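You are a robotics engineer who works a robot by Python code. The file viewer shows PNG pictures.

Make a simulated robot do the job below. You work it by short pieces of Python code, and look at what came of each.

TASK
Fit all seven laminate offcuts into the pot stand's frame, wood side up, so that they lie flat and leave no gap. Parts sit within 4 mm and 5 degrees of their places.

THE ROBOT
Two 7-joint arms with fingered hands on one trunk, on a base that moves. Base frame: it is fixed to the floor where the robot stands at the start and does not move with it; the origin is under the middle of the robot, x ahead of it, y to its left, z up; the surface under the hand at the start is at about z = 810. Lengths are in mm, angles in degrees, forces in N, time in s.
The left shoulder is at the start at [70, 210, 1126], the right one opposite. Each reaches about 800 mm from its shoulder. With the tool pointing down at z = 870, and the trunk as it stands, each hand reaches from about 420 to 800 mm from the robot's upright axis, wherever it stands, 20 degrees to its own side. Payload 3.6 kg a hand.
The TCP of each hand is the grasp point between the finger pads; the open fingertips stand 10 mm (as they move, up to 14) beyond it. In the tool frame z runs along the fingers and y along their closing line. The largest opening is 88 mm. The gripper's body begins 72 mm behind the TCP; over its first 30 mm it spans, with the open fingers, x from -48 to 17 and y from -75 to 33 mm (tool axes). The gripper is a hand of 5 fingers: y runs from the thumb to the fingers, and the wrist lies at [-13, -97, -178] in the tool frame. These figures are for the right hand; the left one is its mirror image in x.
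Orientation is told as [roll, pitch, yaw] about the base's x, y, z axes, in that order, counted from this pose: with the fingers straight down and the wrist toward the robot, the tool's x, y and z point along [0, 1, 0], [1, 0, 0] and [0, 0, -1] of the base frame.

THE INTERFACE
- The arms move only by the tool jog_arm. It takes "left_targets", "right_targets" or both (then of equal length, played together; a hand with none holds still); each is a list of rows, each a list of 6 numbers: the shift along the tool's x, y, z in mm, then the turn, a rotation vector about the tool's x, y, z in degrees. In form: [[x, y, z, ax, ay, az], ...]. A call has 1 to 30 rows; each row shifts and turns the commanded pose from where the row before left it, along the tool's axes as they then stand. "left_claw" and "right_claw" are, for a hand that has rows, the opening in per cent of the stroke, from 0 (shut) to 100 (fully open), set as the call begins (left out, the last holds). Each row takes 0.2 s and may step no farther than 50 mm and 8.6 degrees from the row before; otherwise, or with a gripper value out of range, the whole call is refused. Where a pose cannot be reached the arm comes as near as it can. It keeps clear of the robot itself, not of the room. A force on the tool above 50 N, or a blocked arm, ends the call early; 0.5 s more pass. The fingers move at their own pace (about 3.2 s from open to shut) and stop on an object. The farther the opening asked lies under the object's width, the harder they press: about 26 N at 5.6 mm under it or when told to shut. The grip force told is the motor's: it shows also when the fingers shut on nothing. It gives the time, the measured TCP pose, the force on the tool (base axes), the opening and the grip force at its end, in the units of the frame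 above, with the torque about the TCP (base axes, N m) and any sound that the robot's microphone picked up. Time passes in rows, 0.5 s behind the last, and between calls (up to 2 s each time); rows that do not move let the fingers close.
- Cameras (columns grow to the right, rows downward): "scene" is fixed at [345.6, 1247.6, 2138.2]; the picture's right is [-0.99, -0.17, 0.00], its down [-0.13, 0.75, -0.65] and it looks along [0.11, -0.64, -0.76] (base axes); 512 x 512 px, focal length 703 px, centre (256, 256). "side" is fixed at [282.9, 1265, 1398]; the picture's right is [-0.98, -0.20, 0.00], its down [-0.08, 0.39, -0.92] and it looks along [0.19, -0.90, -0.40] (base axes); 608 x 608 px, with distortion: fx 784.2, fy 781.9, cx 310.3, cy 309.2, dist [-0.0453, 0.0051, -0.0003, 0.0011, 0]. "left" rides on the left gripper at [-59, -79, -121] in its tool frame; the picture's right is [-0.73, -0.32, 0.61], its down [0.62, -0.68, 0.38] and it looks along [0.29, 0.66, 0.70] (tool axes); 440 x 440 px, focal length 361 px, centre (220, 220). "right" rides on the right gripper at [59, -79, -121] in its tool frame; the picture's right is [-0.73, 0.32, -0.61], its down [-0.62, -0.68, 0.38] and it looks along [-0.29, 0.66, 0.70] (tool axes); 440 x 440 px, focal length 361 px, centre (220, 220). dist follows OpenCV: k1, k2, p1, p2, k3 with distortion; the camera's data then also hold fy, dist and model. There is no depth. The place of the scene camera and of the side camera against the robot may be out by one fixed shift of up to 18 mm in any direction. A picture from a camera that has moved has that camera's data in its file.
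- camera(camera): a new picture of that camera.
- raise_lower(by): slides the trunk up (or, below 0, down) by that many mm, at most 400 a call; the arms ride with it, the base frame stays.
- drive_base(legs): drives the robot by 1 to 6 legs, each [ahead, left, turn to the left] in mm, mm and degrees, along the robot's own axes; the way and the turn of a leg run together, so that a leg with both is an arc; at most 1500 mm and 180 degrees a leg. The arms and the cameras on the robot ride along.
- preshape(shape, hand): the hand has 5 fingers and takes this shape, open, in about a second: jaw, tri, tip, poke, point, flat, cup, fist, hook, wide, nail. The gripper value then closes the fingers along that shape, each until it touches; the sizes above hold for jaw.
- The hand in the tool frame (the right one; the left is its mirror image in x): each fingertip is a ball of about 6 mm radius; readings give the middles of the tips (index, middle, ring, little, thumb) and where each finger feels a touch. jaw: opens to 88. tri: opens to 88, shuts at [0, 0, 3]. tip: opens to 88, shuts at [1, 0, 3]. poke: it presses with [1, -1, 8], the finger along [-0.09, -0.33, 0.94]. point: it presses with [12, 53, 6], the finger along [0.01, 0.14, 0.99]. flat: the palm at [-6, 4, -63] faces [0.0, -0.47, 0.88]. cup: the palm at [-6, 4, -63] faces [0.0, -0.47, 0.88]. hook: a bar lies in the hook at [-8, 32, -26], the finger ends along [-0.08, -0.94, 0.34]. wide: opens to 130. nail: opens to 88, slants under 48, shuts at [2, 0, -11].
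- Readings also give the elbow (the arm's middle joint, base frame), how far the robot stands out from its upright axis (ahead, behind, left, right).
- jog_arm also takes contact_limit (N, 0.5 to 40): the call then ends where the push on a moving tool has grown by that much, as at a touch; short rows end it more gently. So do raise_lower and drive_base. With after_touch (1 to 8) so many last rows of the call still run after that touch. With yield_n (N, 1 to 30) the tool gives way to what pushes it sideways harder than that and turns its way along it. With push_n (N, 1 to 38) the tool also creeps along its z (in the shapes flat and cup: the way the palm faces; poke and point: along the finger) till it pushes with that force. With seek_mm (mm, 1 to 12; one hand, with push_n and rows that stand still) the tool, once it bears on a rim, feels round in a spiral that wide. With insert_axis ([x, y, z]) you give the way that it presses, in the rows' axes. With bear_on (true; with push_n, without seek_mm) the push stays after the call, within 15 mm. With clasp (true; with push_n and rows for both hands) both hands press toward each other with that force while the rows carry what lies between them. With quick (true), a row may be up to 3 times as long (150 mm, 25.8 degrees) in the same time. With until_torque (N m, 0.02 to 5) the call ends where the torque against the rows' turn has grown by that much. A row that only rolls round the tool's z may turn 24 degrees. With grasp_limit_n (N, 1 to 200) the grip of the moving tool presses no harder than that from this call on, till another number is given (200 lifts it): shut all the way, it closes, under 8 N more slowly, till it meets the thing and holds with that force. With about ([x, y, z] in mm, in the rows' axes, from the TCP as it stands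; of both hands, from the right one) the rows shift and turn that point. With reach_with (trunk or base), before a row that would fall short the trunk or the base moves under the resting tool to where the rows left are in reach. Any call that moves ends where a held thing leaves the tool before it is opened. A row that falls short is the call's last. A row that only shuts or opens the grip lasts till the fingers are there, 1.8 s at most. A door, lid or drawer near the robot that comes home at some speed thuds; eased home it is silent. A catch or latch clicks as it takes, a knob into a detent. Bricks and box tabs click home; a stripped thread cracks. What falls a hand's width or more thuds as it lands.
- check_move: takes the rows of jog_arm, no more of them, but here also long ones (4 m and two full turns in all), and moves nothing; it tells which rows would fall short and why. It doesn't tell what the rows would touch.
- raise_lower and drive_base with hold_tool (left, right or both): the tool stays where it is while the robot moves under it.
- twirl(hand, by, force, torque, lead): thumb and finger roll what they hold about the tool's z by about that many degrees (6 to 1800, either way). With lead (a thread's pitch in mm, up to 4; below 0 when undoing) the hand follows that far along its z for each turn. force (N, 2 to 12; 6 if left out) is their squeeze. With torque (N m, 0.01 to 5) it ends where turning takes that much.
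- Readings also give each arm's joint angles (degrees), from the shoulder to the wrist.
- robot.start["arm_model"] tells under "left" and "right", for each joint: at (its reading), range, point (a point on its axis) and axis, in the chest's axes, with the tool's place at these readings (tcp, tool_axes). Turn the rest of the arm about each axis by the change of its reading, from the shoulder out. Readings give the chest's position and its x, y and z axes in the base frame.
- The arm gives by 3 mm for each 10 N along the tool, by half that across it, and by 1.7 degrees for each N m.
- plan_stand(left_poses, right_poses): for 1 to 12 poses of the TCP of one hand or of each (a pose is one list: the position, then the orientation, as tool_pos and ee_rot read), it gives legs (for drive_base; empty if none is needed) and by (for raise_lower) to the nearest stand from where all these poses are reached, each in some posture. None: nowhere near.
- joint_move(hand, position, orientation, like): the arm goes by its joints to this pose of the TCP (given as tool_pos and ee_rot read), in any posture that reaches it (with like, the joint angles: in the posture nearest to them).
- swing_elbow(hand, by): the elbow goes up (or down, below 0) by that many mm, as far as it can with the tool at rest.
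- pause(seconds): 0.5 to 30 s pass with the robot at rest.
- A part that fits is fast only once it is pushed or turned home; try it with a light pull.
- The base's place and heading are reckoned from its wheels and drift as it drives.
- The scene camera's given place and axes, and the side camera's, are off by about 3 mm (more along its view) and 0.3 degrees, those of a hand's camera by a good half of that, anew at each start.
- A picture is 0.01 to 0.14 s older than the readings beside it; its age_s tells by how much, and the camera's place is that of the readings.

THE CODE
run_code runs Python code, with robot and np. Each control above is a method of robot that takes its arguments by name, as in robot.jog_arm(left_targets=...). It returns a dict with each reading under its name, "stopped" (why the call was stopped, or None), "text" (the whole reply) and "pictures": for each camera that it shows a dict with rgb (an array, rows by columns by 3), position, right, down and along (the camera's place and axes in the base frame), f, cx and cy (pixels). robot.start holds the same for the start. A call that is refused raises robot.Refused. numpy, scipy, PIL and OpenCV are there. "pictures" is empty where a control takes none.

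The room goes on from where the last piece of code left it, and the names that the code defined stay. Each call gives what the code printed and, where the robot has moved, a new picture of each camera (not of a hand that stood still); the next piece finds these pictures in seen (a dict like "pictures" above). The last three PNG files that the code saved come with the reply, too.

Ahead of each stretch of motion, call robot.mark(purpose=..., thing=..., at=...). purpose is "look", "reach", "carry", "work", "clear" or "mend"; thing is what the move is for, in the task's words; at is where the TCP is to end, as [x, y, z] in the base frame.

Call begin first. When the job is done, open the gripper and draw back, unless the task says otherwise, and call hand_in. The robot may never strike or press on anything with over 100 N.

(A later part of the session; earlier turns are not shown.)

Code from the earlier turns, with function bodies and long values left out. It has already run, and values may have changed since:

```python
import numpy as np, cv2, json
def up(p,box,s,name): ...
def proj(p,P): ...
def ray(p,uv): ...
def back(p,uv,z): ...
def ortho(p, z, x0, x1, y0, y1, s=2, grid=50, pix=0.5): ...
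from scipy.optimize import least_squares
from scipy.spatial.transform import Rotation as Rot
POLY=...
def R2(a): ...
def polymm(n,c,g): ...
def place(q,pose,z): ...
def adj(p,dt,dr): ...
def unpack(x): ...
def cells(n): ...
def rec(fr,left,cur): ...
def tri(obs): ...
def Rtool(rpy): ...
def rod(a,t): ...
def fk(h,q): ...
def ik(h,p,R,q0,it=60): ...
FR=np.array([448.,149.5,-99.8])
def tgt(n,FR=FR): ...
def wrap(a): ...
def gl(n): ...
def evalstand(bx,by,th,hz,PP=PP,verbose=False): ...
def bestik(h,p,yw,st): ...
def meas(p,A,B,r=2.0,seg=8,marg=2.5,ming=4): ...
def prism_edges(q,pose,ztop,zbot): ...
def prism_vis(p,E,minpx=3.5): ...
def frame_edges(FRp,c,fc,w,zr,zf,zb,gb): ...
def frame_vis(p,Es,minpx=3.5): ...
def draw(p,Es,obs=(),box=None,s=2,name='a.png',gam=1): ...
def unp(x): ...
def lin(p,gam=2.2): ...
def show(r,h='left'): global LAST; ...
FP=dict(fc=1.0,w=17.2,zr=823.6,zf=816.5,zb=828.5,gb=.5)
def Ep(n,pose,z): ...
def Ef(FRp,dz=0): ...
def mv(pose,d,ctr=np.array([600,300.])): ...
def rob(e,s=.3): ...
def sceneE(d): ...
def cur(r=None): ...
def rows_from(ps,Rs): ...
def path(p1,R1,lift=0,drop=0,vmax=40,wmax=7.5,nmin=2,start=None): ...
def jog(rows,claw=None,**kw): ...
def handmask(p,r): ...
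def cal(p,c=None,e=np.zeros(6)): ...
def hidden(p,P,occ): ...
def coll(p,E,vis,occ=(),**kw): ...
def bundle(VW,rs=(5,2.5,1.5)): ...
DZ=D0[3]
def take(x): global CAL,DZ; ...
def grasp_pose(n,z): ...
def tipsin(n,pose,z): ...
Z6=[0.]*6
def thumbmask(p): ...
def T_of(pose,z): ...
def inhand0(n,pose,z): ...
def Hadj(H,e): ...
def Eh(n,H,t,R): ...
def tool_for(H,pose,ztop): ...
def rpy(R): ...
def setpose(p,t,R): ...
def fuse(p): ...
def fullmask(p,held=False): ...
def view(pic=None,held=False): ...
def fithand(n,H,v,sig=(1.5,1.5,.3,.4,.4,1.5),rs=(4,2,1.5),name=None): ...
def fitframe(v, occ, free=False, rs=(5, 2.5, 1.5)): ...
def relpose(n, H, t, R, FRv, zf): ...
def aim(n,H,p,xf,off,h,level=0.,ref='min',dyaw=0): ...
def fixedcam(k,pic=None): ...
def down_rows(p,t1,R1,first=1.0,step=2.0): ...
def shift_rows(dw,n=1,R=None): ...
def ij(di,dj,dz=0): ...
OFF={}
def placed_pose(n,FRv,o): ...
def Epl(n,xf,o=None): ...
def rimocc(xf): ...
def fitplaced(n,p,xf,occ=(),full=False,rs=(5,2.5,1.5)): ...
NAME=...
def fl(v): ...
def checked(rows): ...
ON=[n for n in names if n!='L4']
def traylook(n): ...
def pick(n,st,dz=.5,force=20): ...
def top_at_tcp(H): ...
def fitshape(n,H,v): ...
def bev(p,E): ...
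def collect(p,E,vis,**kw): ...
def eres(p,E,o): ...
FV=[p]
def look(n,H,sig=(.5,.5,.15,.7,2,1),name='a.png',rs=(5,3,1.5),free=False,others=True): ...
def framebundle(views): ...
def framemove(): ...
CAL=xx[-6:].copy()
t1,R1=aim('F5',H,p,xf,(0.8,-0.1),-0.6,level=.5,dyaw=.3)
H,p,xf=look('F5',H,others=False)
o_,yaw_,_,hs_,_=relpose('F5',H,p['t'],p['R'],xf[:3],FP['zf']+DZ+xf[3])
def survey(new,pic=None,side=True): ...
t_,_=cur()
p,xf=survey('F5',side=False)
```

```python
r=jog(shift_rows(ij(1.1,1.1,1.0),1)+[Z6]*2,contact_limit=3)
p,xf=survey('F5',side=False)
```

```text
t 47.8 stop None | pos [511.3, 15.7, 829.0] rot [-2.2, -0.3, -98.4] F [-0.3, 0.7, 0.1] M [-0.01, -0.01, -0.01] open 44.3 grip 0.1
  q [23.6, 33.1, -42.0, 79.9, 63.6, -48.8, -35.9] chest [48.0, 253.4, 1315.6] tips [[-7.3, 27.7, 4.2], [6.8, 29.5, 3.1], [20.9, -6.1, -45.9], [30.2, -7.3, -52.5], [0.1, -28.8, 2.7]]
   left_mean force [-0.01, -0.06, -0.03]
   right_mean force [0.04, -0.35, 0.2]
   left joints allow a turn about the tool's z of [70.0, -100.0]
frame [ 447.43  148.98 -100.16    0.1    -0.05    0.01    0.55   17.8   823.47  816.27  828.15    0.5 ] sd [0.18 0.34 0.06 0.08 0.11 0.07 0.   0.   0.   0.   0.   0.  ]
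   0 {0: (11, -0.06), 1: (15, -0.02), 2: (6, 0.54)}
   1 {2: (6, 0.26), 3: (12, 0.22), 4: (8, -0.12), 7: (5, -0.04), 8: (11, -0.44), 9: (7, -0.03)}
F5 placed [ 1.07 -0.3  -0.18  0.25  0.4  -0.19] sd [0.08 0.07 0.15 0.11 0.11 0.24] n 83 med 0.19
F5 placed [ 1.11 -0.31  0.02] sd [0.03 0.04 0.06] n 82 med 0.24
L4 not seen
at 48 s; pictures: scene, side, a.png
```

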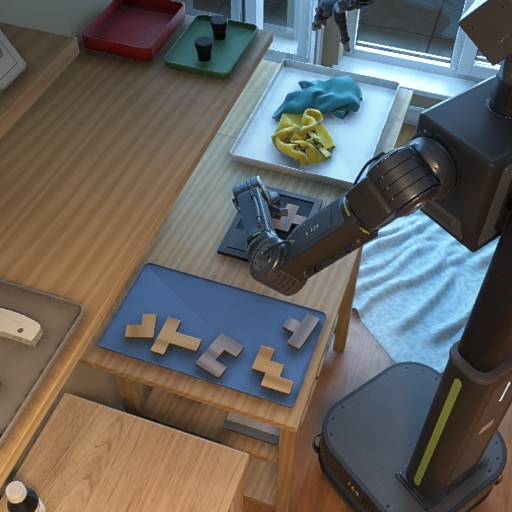

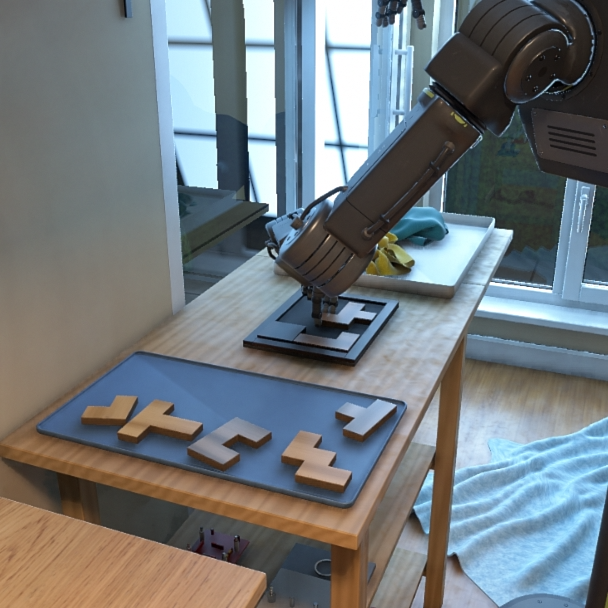

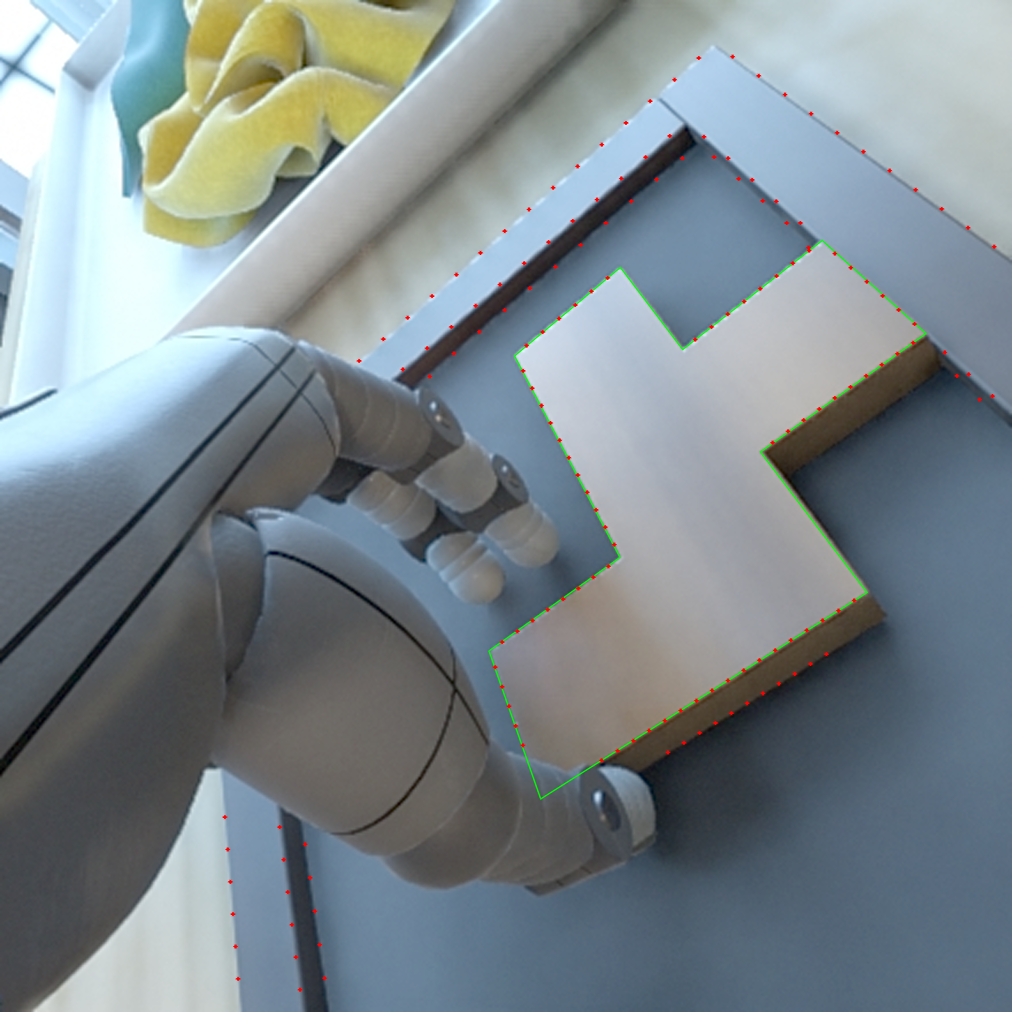

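```python
FR[:]=[446.95,149.65,-100.08]
pg,yw=grasp_pose('W5',846); print(pg,yw)
t_,R_=cur(); a_=t_+ij(-4,0,1.5); b_=a_+[0,0,10]
rows0=rows_from([t_,a_,b_],[R_]*3)
rows=rows0+path(pg,yw,lift=50,drop=25,start=(b_,R_))+[Z6]
if checked(rows):
    robot.mark(purpose='reach',thing=NAME['W5'],at=fl([pg[0],pg[1],824.5]))
    r=jog(rows,claw=83)
    FRK=FR.copy(); CK_=CAL.copy(); st=traylook('W5'); FR[:]=FRK; print(st[0],rpy(st[1]))
```

```text
[435.38 464.5  846.  ] -100.19348700921928
t 52.1 stop None | pos [436.5, 464.8, 847.5] rot [-0.1, 0.0, -100.0] F [0.1, -1.1, 0.2] M [0.02, 0.01, 0.01] open 73.5 grip 0.0
  q [-57.5, 28.9, 37.8, 103.4, 91.6, -67.3, -97.9] chest [45.7, 255.5, 1315.0] tips [[-7.8, 41.8, 4.9], [6.9, 41.7, 2.7], [20.9, -6.1, -45.9], [30.2, -7.3, -52.5], [-0.5, -43.4, 2.5]]
   left joints allow a turn about the tool's z of [200.0, -80.0]
dz -0.0976192664909045 cal [0.73 0.49 0.12 0.19 0.01 0.1 ] sd [1.26 0.35 0.29 1.25 0.05 0.06 0.08] med 0.14619544440456494
view err [[-0.27  0.41  0.07 -0.04  0.03 -0.02]
 [-0.04  0.05 -0.4   0.    0.11 -0.01]
 [ 0.24 -0.23  0.38  0.07 -0.1   0.01]]
W5 [395.16 503.41 -99.95] tips [[72.7, 39.5, 18.2], [72.6, 54.2, 20.4], [-12.5, 46.9, 20.6]]
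[437.1  464.92 847.91] [  -0.04    0.11 -100.03]
at 52 s; pictures: scene, left, side, a.png
```

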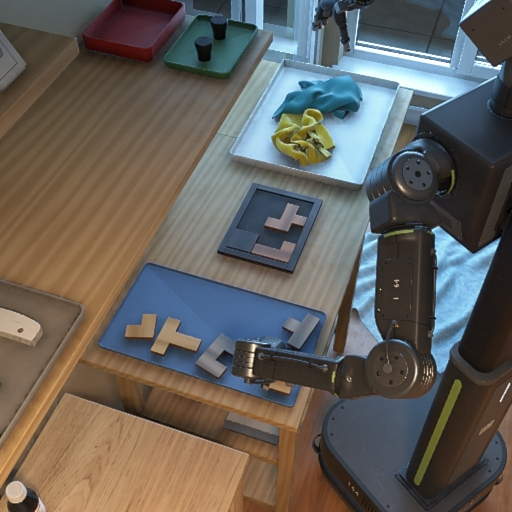

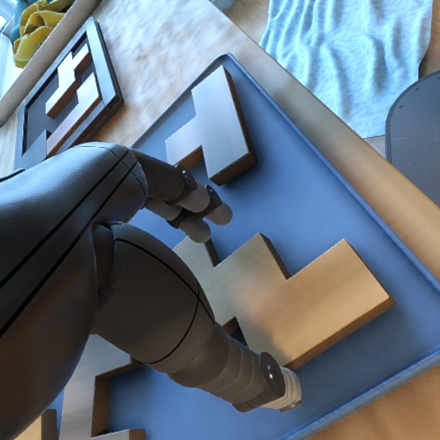

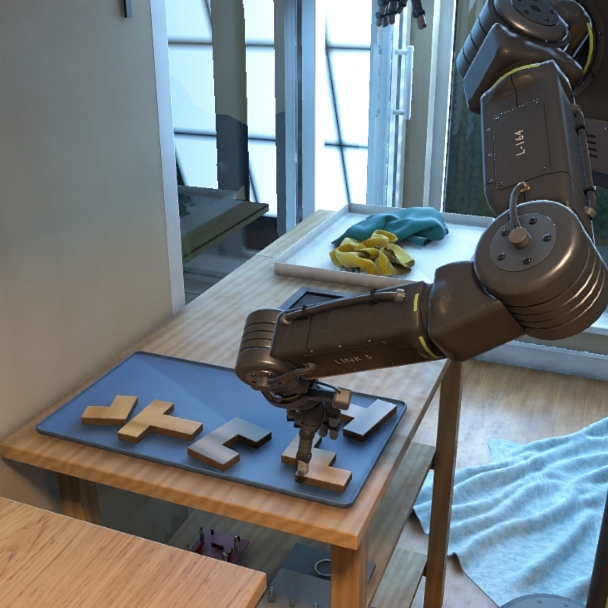

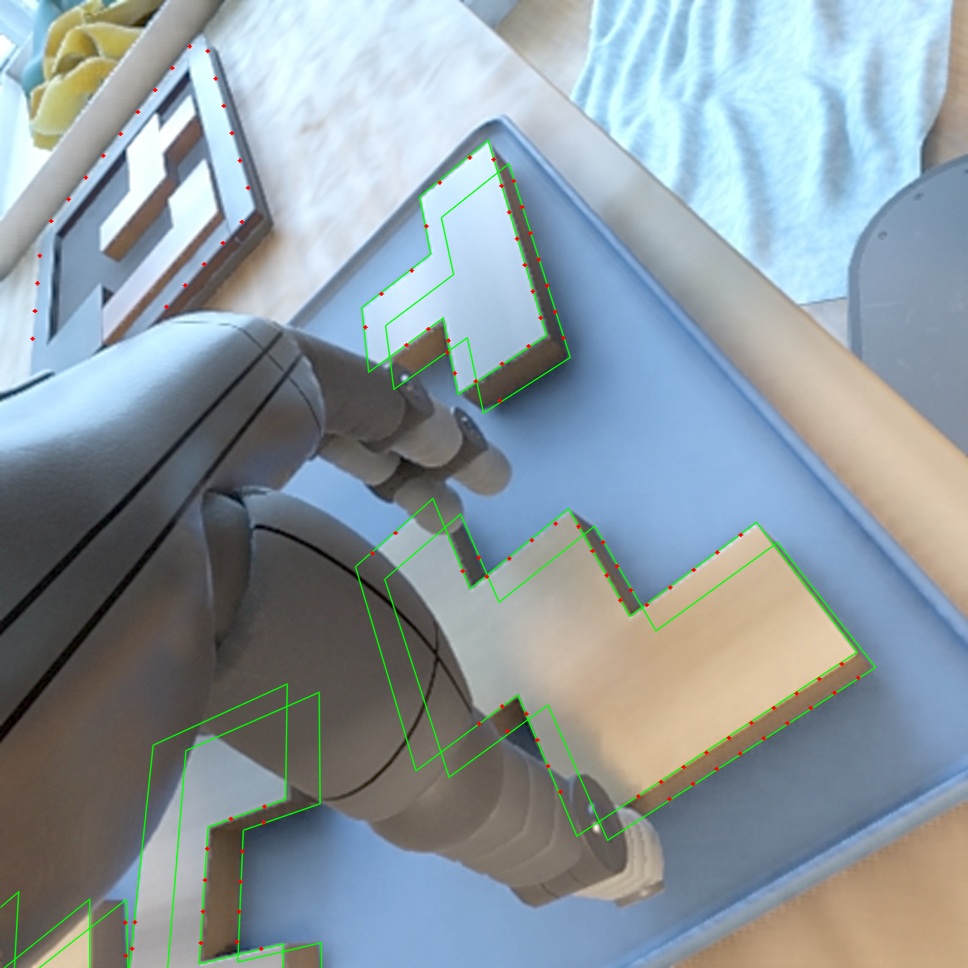

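```python
CAL=(CAL+CK_)/2; DZ=-.2
H=pick('W5',st,dz=.7,force=14)
```

```text
t 53.7 stop None | pos [433.8, 464.5, 826.0] rot [-0.2, 0.0, -100.0] F [1.1, 0.5, 0.6] M [0.01, 0.01, 0.0] open 73.5 grip 0.1
  q [-55.0, 28.5, 35.0, 99.7, 90.5, -66.2, -100.2] chest [45.9, 255.6, 1315.0] tips [[-7.8, 41.8, 4.9], [6.9, 41.7, 2.7], [20.9, -6.1, -45.9], [30.2, -7.3, -52.5], [-0.5, -43.4, 2.5]]
   left joints allow a turn about the tool's z of [210.0, -80.0]
tips [[73.4, 36.9, -3.2], [73.4, 51.6, -1.0], [-11.8, 44.3, -0.8]]
t 55.5 stop None | pos [433.8, 464.4, 825.6] rot [-0.1, 0.0, -100.0] F [0.1, 0.2, -1.1] M [-0.03, -0.02, -0.01] open 58.2 grip 14.3
  q [-54.9, 28.5, 34.9, 99.7, 90.5, -66.2, -100.2] chest [45.8, 255.6, 1315.0] tips [[-8.1, 35.3, 3.8], [8.1, 35.2, 3.0], [19.7, -5.7, -51.7], [30.1, -5.9, -56.9], [0.6, -35.2, 2.9]]
   left_mean force [0.0, -0.02, -0.01]
   left_touch [[-7.7, 32.9, 4.0], [6.3, 31.3, 3.3], None, None, [-0.5, -30.6, 3.1]]
   right_mean force [-0.12, -0.2, -0.07]
   left joints allow a turn about the tool's z of [210.0, -80.0]
inhand d [-1.74 -0.21 -0.05 -1.58 -0.47  0.02] sd [0.11 0.1  0.21 0.19 0.22 0.12] n 73 med 0.15
top face at tool z 1.5 tilt [ 0.37 -1.64]
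at 56 s; pictures: scene, left, side, a.png
```

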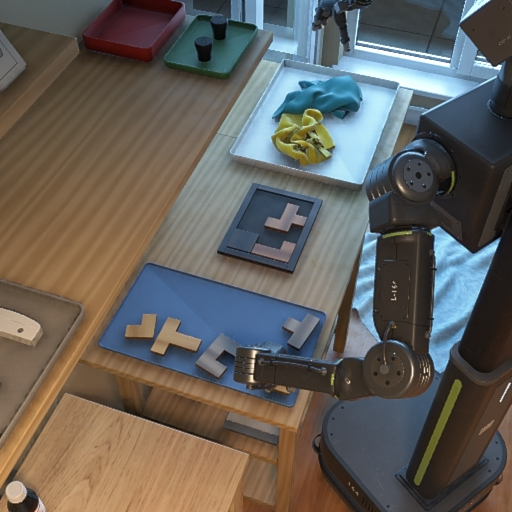

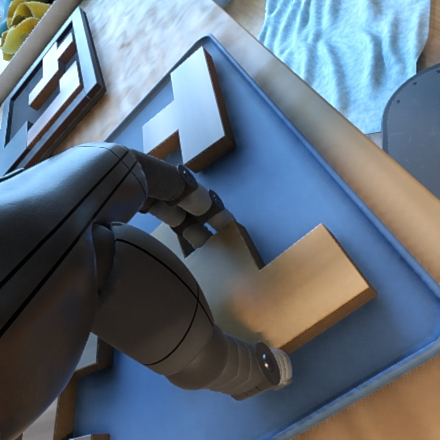

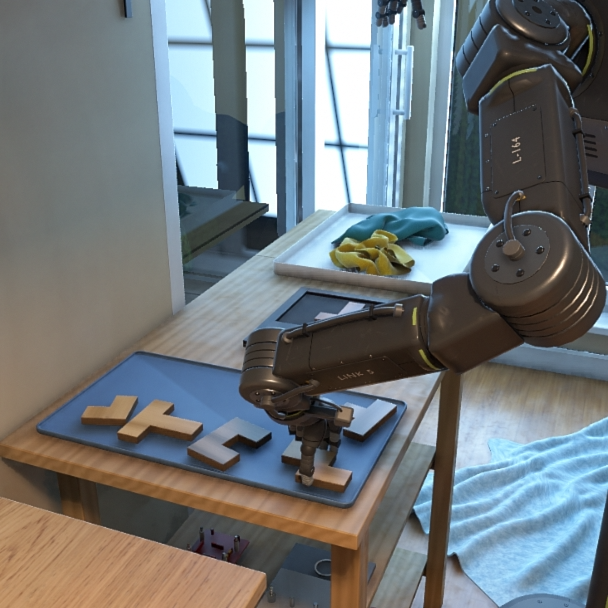

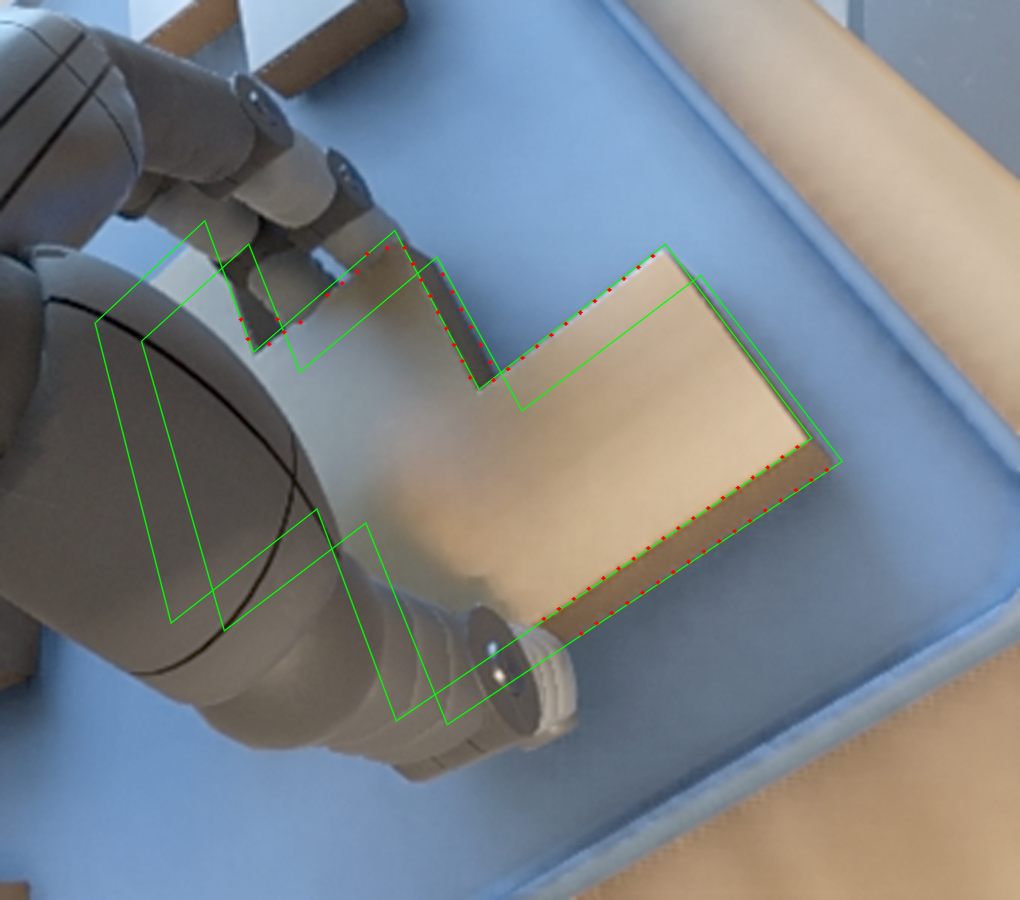

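```python
ON.remove('W5')
t1,R1=tool_for(H,placed_pose('W5',FR,(0.7,-.3,0)),828+23); print(t1,rpy(R1))
t_,R_=cur(); a_=t_+[0,0,4]
rows=rows_from([t_,a_],[R_]*2)+path(t1,R1,lift=85,drop=30,vmax=32,wmax=6.5,start=(a_,R_))+[Z6]
if checked(rows):
    robot.mark(purpose='carry',thing=NAME['W5'],at=fl(t1-[0,0,17]))
    r=jog(rows)
    H,p,xf=look('W5',H,sig=(.5,.5,.3,1,2,1),rs=(8,5,3,1.5)); top_at_tcp(H)
```

```text
[463.67  63.43 852.5 ] [  0.37   1.64 -10.14]
t 60.4 stop None | pos [463.3, 62.9, 850.3] rot [0.5, 1.6, -10.4] F [0.1, -0.2, -0.8] M [0.01, -0.01, 0.01] open 58.2 grip 14.0
  q [-5.3, -1.4, -16.5, 105.1, -30.1, -77.5, 50.3] chest [46.8, 253.7, 1316.1] tips [[-7.4, 35.6, 3.9], [8.0, 35.1, 2.6], [20.5, -3.9, -54.8], [30.0, -4.0, -60.0], [0.6, -35.2, 2.9]]
   left_touch [[-6.5, 31.9, 3.7], [8.0, 31.7, 3.3], None, None, [0.6, -32.4, 2.6]]
   left joints allow a turn about the tool's z of [260.0, -10.0]
inhand d [ 0.63  0.17  0.27  0.44 -0.85 -0.06] sd [0.05 0.08 0.15 0.17 0.21 0.09] n 92 med 0.12
frame [447.12 149.95 -99.88   0.17  -0.06  -0.05   0.55  17.8  823.47 816.27 828.15   0.5 ] sd [0.15 0.21 0.06 0.11 0.07 0.05 0.   0.   0.   0.   0.   0.  ]
   0 {0: (14, 0.03), 2: (15, 0.23), 3: (6, -0.02)}
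   1 {2: (16, 0.01), 3: (3, 0.33), 4: (15, 0.01), 7: (16, 0.14), 8: (4, -0.16)}
L4 placed [-0.13 -0.09 -0.02] sd [0.16 0.06 0.34] n 14 med 0.01
F5 placed [ 1.52  0.09 -0.3 ] sd [0.04 0.04 0.07] n 64 med 0.19
NOW: off [ 1.43 -1.2 ] yaw -0.32 dips toward [-0.8   0.42] h [21.35 21.12 20.67 20.44 19.99 19.76 19.32 19.78 20.23 20.46]
top face at tool z 1.75 tilt [ 1.22 -1.2 ]
at 60 s; pictures: scene, left, side, a.png
```

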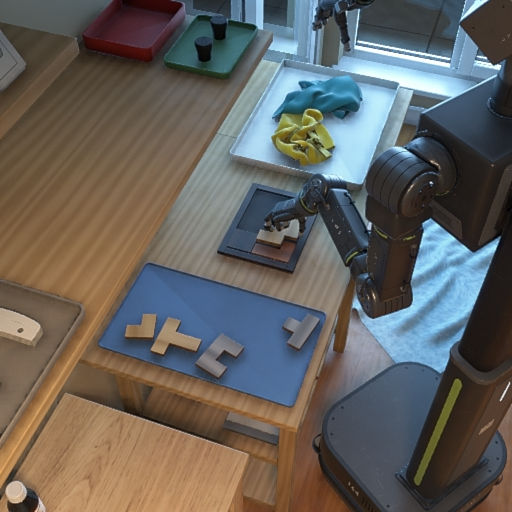

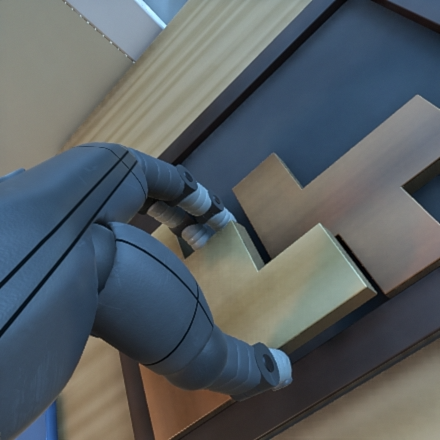

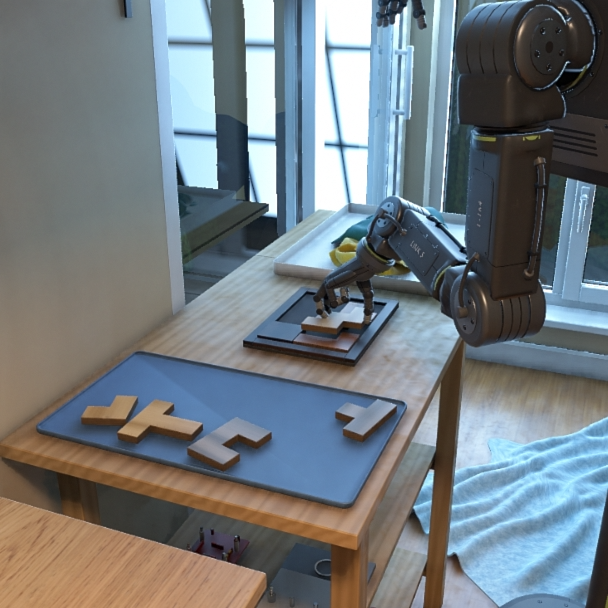

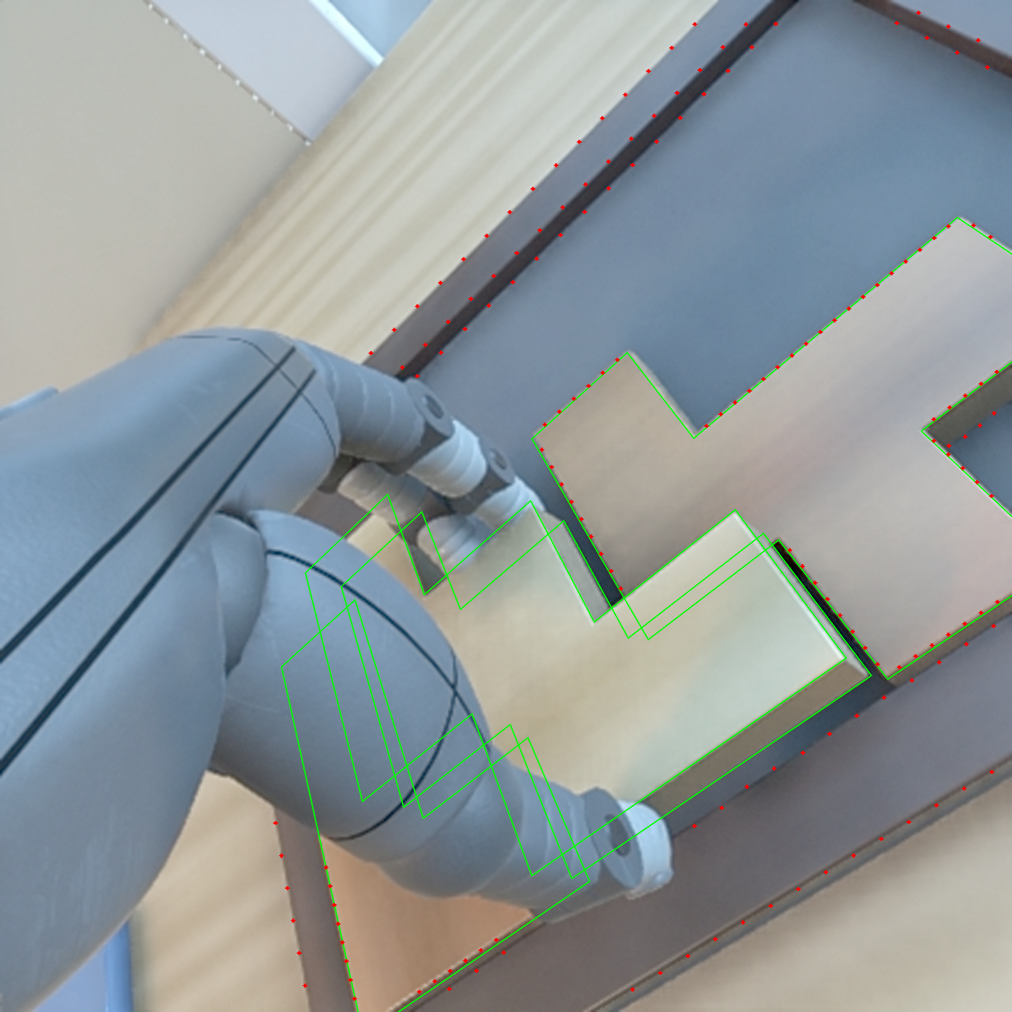

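```python
OFF['F5']=np.array([1.3,-.1,-.15]); OFF['L4']=np.array([.2,-.4,.1])
t1,R1=aim('W5',H,p,xf,(0.8,-.1),13.5,level=.5)
r=jog(path(t1,R1,vmax=4,start=(p['t'],p['R']))+[Z6]*2,contact_limit=3)
H,p,xf=look('W5',H,sig=(.5,.5,.1,.7,1,1))
```

```text
now: off [ 1.43 -1.2 ] yaw -0.32 dips toward [-0.8   0.42] h [21.35 21.12 20.67 20.44 19.99 19.76 19.32 19.78 20.23 20.46] tcp [462.92  62.79 850.47]
aim [464.04  63.08 843.84] [  0.82   1.2  -10.02] move [ 1.12  0.3  -6.63] h [14.17 14.17 13.95 13.94 13.72 13.72 13.5  13.5  13.73 13.73]
t 61.3 stop None | pos [463.9, 63.3, 845.3] rot [1.0, 1.4, -10.4] F [1.2, -1.4, -0.4] M [0.0, 0.02, 0.03] open 58.2 grip 13.7
  q [-5.2, -1.3, -16.6, 103.9, -30.7, -76.8, 50.8] chest [46.8, 253.6, 1316.1] tips [[-7.4, 35.6, 3.9], [8.0, 35.1, 2.6], [20.5, -3.9, -54.8], [30.0, -4.0, -60.0], [0.6, -35.2, 2.9]]
   left_mean force [-0.14, 0.46, -0.61]
   left_touch [[-6.5, 31.6, 4.3], [8.3, 31.9, 3.2], None, None, [-0.2, -31.4, 3.9]]
   right_mean force [-0.1, -0.64, -0.15]
   left joints allow a turn about the tool's z of [260.0, -10.0]
inhand d [ 0.22 -0.    0.02  0.3   0.76 -0.27] sd [0.04 0.06 0.09 0.17 0.2  0.08] n 98 med 0.21
frame [ 448.54  150.85 -100.45   -0.52    0.26   -0.14    0.55   17.8   823.47  816.27  828.15    0.5 ] sd [0.17 0.23 0.07 0.11 0.08 0.06 0.   0.   0.   0.   0.   0.  ]
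   0 {0: (14, 0.15), 2: (15, 0.25), 3: (6, 0.02)}
   1 {2: (15, 0.04), 3: (1, 0.57), 4: (15, 0.07), 7: (16, 0.17), 8: (2, -0.09)}
L4 placed [ 0.02 -0.92  0.35] sd [0.13 0.06 0.3 ] n 15 med 0.02
F5 placed [2.3  0.04 0.22] sd [0.04 0.04 0.07] n 62 med 0.18
NOW: off [ 0.75 -0.75] yaw 0.45 dips toward [0.86 0.44] h [14.88 14.64 15.12 14.88 15.36 15.12 15.59 16.07 15.58 15.83]
at 61 s; pictures: scene, left, side, a.png
```

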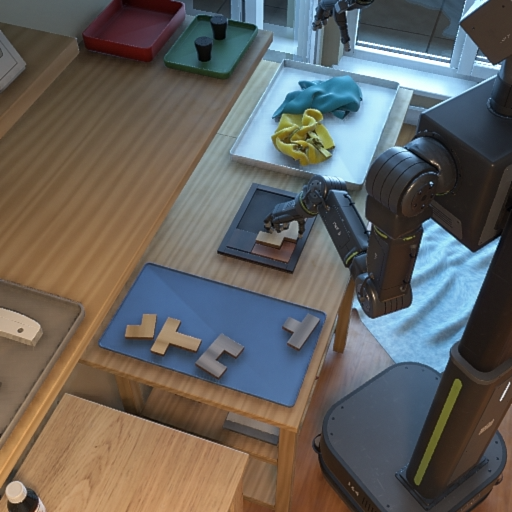

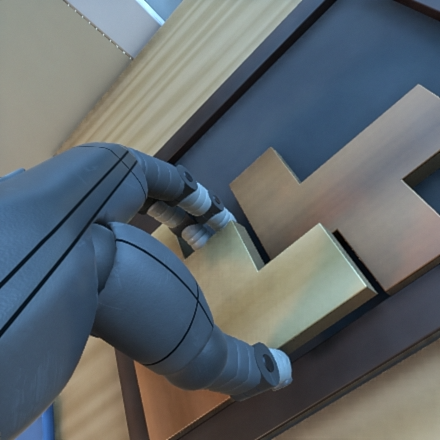

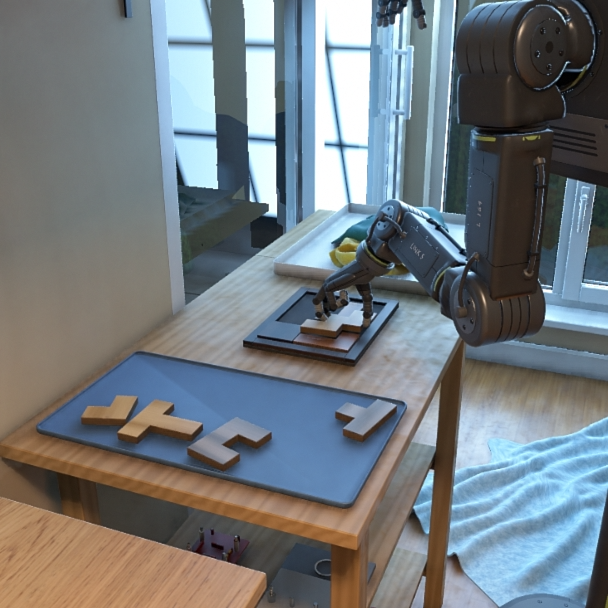

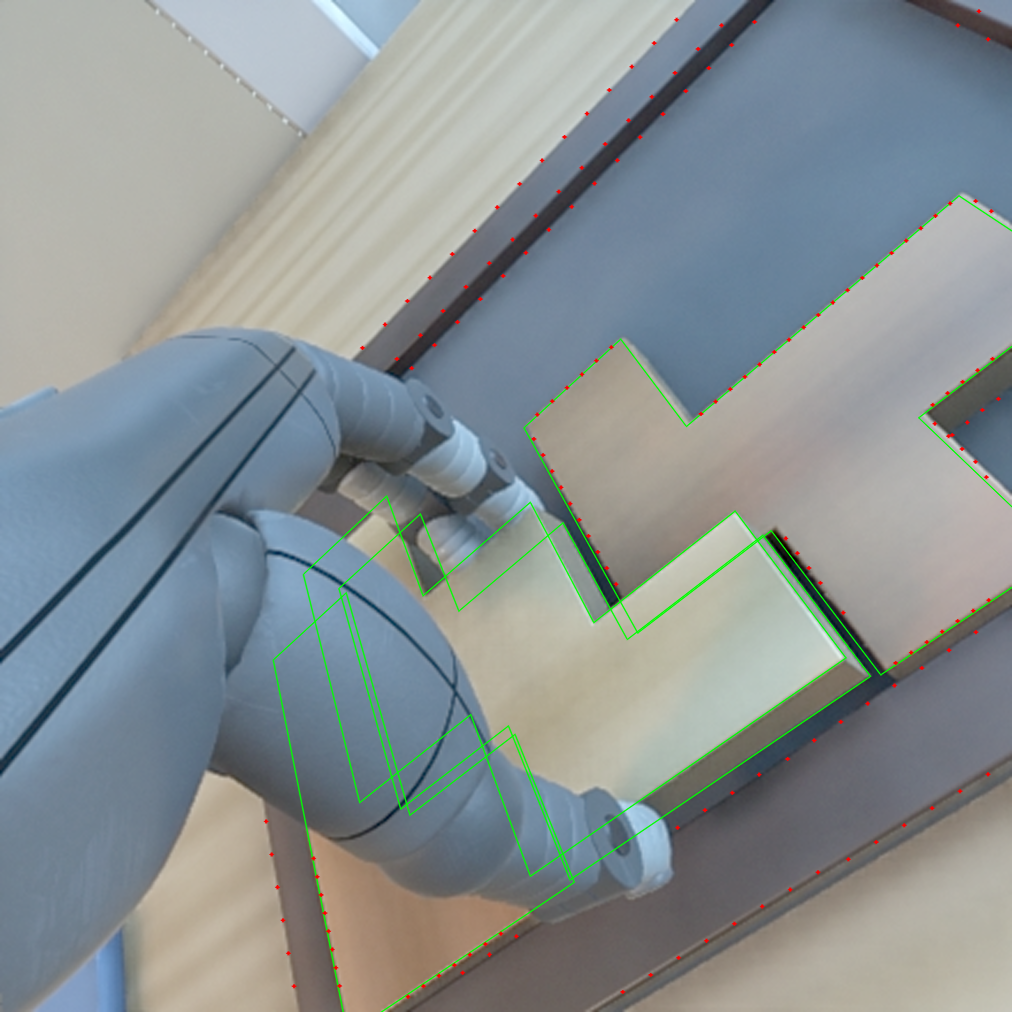

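```python
def allE(xf,offs):
    Es=dict(zip(['fo','fi','fb'],Ef(xf[:3],DZ+xf[3]))); Es.update({n:Epl(n,xf,o) for n,o in offs.items()}); return Es
def gather(p,Es,xf,occ,r_,use):
    fv=dict(zip(['fo','fi','fb'],frame_vis(p,[Es['fo'],Es['fi'],Es['fb']]))); pcs=[Es[n] for n in use]+[Es['fb']]+list(occ); OB=[]
    for n in ['fo','fi','fb']+list(use):
        o=coll(p,Es[n],fv[n],pcs,r=r_,seg=14,ming=.3) if n in fv else coll(p,Es[n],prism_vis(p,Es[n]),pcs+rimocc(xf),r=r_,seg=12,ming=.8)
        if o: OB.append((n,o))
    return OB
def vpose(v,e): return cal(setpose(v,v['t']+e[:3],Rot.from_rotvec(np.radians(e[3:])).as_matrix()@v['R']))
def joint(views,sig=.25,rs=(4,2,1.5),upd=True,sigs={}):
    xf=np.r_[FR,0]; ns=list(OFF); k0=3*len(ns); nv=len(views)
    x0=np.r_[np.concatenate([OFF[n] for n in ns]),np.zeros(6*nv)]; x=x0.copy()
    for i,v in enumerate(views): x[k0+6*i:k0+6*i+6]=v.get('e',0)
    sg=np.r_[np.repeat([sigs.get(n,sig) for n in ns],3),np.tile([.6]*3+[.17]*3,nv)]
    un=lambda x:([vpose(v,x[k0+6*i:k0+6*i+6]) for i,v in enumerate(views)],allE(xf,{n:x[3*i:3*i+3] for i,n in enumerate(ns)}))
    for r_ in rs:
        ps,Es=un(x); OB=[gather(p,Es,xf,p.get('held',[]),r_,p['use']) for p in ps]
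        def f(x):
            ps,Es=un(x); return np.r_[rob(np.concatenate([eres(p,Es[n],o) for p,ob in zip(ps,OB) for n,o in ob]),max(.5,r_/4)),(x-x0)/sg]
        sol=least_squares(f,x,max_nfev=12); x=sol.x
    ps,Es=un(x)
    for i,v in enumerate(views): v['e']=x[k0+6*i:k0+6*i+6]
    print({n:x[3*i:3*i+3].round(2).tolist() for i,n in enumerate(ns)},'view err',x[-6:])
    if upd:
        for i,n in enumerate(ns): OFF[n]=x[3*i:3*i+3].copy()
    return ps,OB
print(len(FV),[w['t'].round() for w in FV])
for w in FV[-3:]: w['use']=['L4','F5']
for w in FV[-2:]: w['held']=[Eh('W5',H,w['t'],w['R'])]
FV[0]['use']=['L4']
ps,OB=joint([FV[0]]+FV[-3:],sig=1)
xf=np.r_[FR,0]
def now(n,H,p):
    o,yaw,tilt,hs,_=relpose(n,H,p['t'],p['R'],FR,FP['zf']+DZ); print('NOW: off',o,'yaw',round(yaw,2),'dips toward',tilt,'h',hs.round(1)); return o,yaw,hs
for q in ps[-2:]: now('W5',H,q)
def fithands(n,H,vs,sig=(.5,.5,.2,.7,1,1),rs=(2.5,1.5)):
    ps=[cal(v) for v in vs]; e=np.zeros(6)
    for r_ in rs:
        os_=[]
        for p in ps:
            E=Eh(n,Hadj(H,e),p['t'],p['R']); os_.append(coll(p,E,prism_vis(p,E),[E],r=r_,seg=6,ming=.8))
        sol=least_squares(lambda e:np.r_[rob(np.concatenate([eres(p,Eh(n,Hadj(H,e),p['t'],p['R']),o) for p,o in zip(ps,os_)]),.7),e/np.array(sig)],e); e=sol.x
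    for p,o in zip(ps,os_):
        ee=eres(p,Eh(n,Hadj(H,e),p['t'],p['R']),o); print({int(k):round(float(np.median(ee[o[0]==k])),1) for k in sorted(set(o[0]))})
    print('inhand d',e); return Hadj(H,e)
H=fithands('W5',H,FV[-2:])
for q in ps[-2:]: now('W5',H,q)
p=ps[-1]
draw(p,[],[],(170,170,400,380),4.5,'a.png',.55)
```

```text
12 [array([453.,  98., 864.]), array([508.,  23., 849.]), array([508.,  23., 849.]), array([508.,  23., 833.]), array([508.,  23., 830.]), array([506.,  24., 829.]), array([507.,  24., 829.]), array([507.,  24., 829.]), array([510.,  18., 828.]), array([512.,  16., 829.]), array([463.,  63., 850.]), array([464.,  63., 845.])]
{'L4': [0.25, -0.25, -0.22], 'F5': [1.65, -0.03, -0.22]} view err [-0.37 -0.35  0.04  0.04 -0.18 -0.11]
NOW: off [ 1.2  -1.29] yaw -0.01 dips toward [0.03 0.64] h [20.6 20.3 20.3 19.9 20.  19.6 19.6 20.3 20.3 20.6]
NOW: off [ 0.04 -0.16] yaw -0.03 dips toward [0.65 0.35] h [14.5 14.3 14.7 14.5 14.9 14.7 15.  15.4 15.  15.2]
{0: -0.2, 1: -0.5, 2: -0.6, 3: 0.5, 4: -0.6, 9: -0.2, 10: 0.4, 12: 0.3, 14: 0.0, 19: 0.1}
{0: -0.1, 1: -0.5, 2: -0.6, 3: 0.5, 4: -0.5, 9: -0.2, 10: 0.4, 12: 0.3, 14: 0.0, 19: 0.1}
inhand d [-0.    0.06  0.11  0.16  0.08  0.05]
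NOW: off [ 1.2  -1.24] yaw -0.05 dips toward [0.11 0.8 ] h [20.5 20.1 20.2 19.7 19.8 19.3 19.4 20.3 20.2 20.7]
NOW: off [ 0.04 -0.12] yaw -0.07 dips toward [0.74 0.51] h [14.4 14.1 14.6 14.3 14.7 14.4 14.8 15.4 14.9 15.2]
at 61 s; pictures: a.png
```

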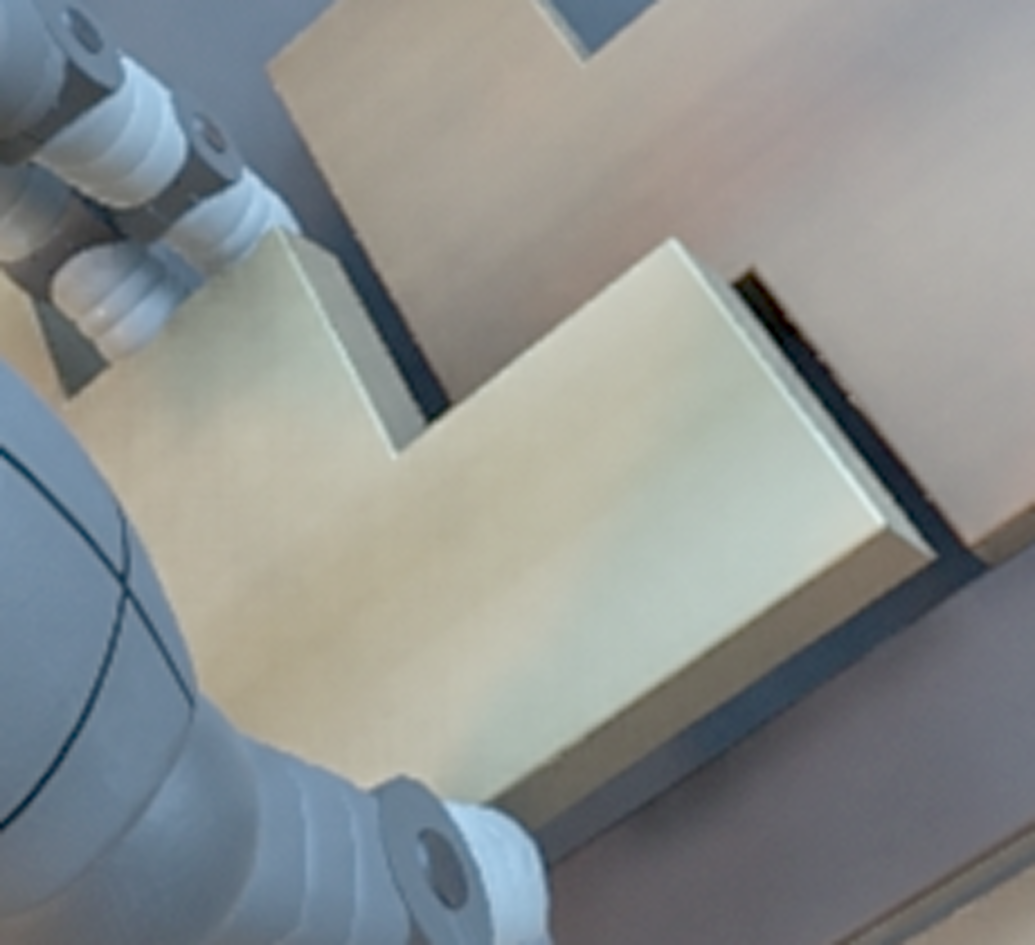

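```python
def look(n,H,sig=(.3,.3,.1,.4,.6,.6),rs=(5,3,1.5),name='a.png',box=None,s=2.3,osig=.15):
    v=view(None,held=True); H1=fithands(n,H,[v],sig,rs) if sig else H
    v['held']=[Eh(n,H1,v['t'],v['R'])]; v['use']=list(OFF); FV.append(v)
    ps,OB=joint([v],sig=osig,upd=False); p=ps[0]
    draw(p,[Eh(n,H1,p['t'],p['R'])[:len(POLY[n])]]+[Epl(m,xf)[:len(POLY[m])] for m in OFF],[o for m,o in OB[0]],box,s,name,.55)
    now(n,H1,p); return H1,p
t1,R1=aim('W5',H,p,xf,(0.8,-.1),8.0,level=0)
r=jog(down_rows(p,t1,p['R'],first=.5,step=1.5)+[Z6]*2,contact_limit=2.5)
H,p=look('W5',H)
```

```text
now: off [ 0.04 -0.12] yaw -0.07 dips toward [0.74 0.51] h [14.42 14.15 14.56 14.27 14.68 14.39 14.79 15.36 14.95 15.23] tcp [463.61  63.12 844.67]
aim [463.41  62.37 838.53] [  1.11   0.74 -10.43] move [-0.2  -0.75 -6.15] h [8.   8.   8.41 8.41 8.82 8.82 9.22 9.22 8.81 8.81]
t 62.9 stop None | pos [462.2, 61.9, 839.2] rot [1.1, 1.5, -10.4] F [1.3, -0.2, -0.7] M [0.01, 0.0, 0.01] open 58.5 grip 14.0
  q [-5.2, -1.5, -16.7, 102.5, -31.1, -75.8, 51.5] chest [46.9, 253.6, 1316.1] tips [[-7.4, 35.6, 3.9], [8.0, 35.1, 2.6], [20.5, -3.9, -54.8], [30.0, -4.0, -60.0], [0.6, -35.2, 2.9]]
   left_mean force [0.55, 0.22, -0.87]
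   left_touch [[-6.7, 31.6, 3.5], [7.6, 31.6, 2.6], None, None, [-0.7, -31.0, 2.3]]
   right_mean force [-0.34, -0.17, 0.01]
   left joints allow a turn about the tool's z of [260.0, -10.0]
{0: -0.2, 1: -0.4, 2: -0.5, 3: 0.3, 4: -0.2, 9: -0.2, 10: 0.5, 12: 0.4, 14: 0.4, 19: 0.0}
inhand d [0.09 0.06 0.01 0.08 0.14 0.32]
{'L4': [0.13, -0.32, -0.26], 'F5': [1.7, -0.22, -0.23]} view err [-0.4   0.07 -0.   -0.02 -0.2   0.07]
NOW: off [ 1.52 -1.49] yaw -0.29 dips toward [0.88 0.57] h [8.  7.7 8.2 7.8 8.3 8.  8.5 9.1 8.6 8.9]
at 63 s; pictures: scene, left, side, a.png
```

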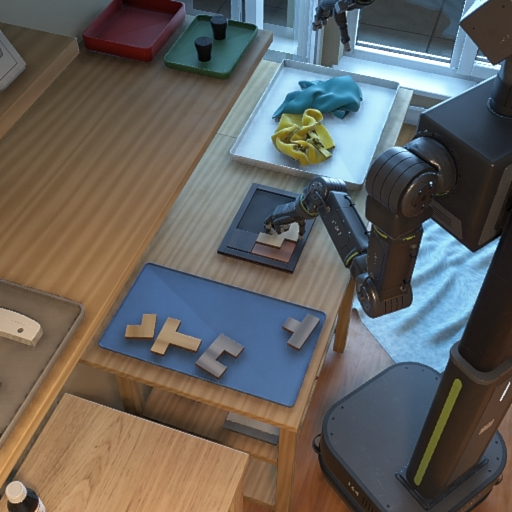

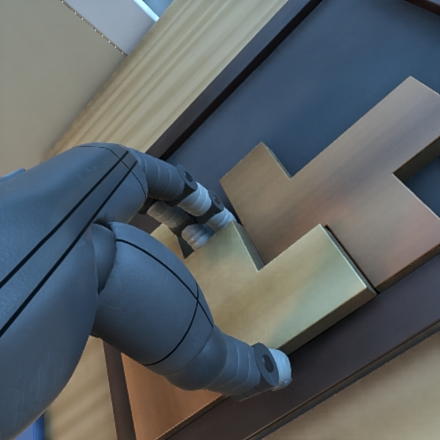

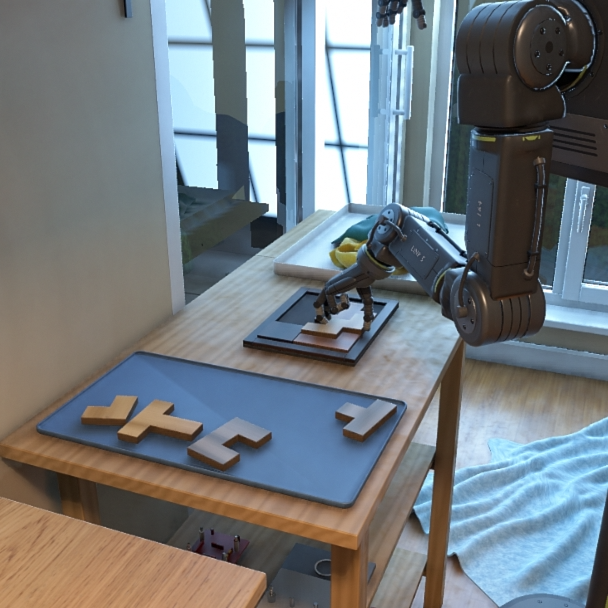

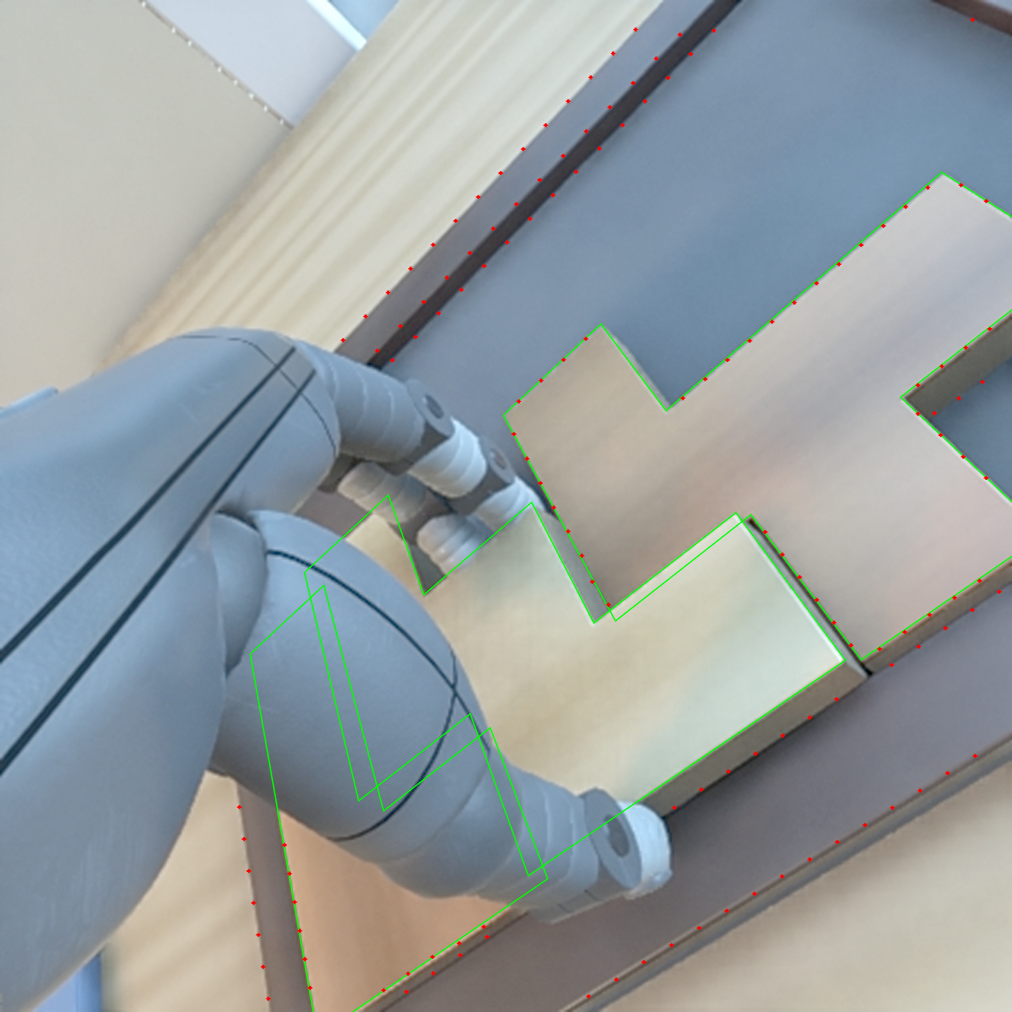

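```python
r=jog(shift_rows(ij(-1.2,1.1,0))+[Z6]+shift_rows([0,0,-2.2],2)+[Z6]*2,contact_limit=2.5)
H,p=look('W5',H,sig=None)
```

```text
t 64.3 stop None | pos [464.6, 63.9, 835.7] rot [1.1, 1.5, -9.9] F [-0.3, -0.2, 0.6] M [-0.01, 0.0, 0.0] open 58.5 grip 14.4
  q [-5.3, -1.4, -16.4, 102.2, -31.1, -75.5, 51.8] chest [46.8, 253.6, 1316.1] tips [[-7.4, 35.6, 3.9], [8.0, 35.1, 2.6], [20.5, -3.9, -54.8], [30.0, -4.0, -60.0], [0.6, -35.2, 2.9]]
   left_mean force [0.0, -0.63, -0.6]
   left_touch [[-7.1, 32.2, 4.3], [8.0, 32.2, 2.7], None, None, [0.1, -30.6, 2.6]]
   right_mean force [0.2, 0.17, 0.01]
   left joints allow a turn about the tool's z of [260.0, -10.0]
{'L4': [0.06, -0.23, -0.25], 'F5': [1.69, 0.03, -0.3]} view err [-0.62  0.22  0.15 -0.02 -0.26 -0.11]
NOW: off [-1.02  0.2 ] yaw 0.09 dips toward [0.85 0.62] h [5.4 5.1 5.5 5.2 5.7 5.3 5.8 6.5 6.  6.3]
at 64 s; pictures: scene, side, a.png
```

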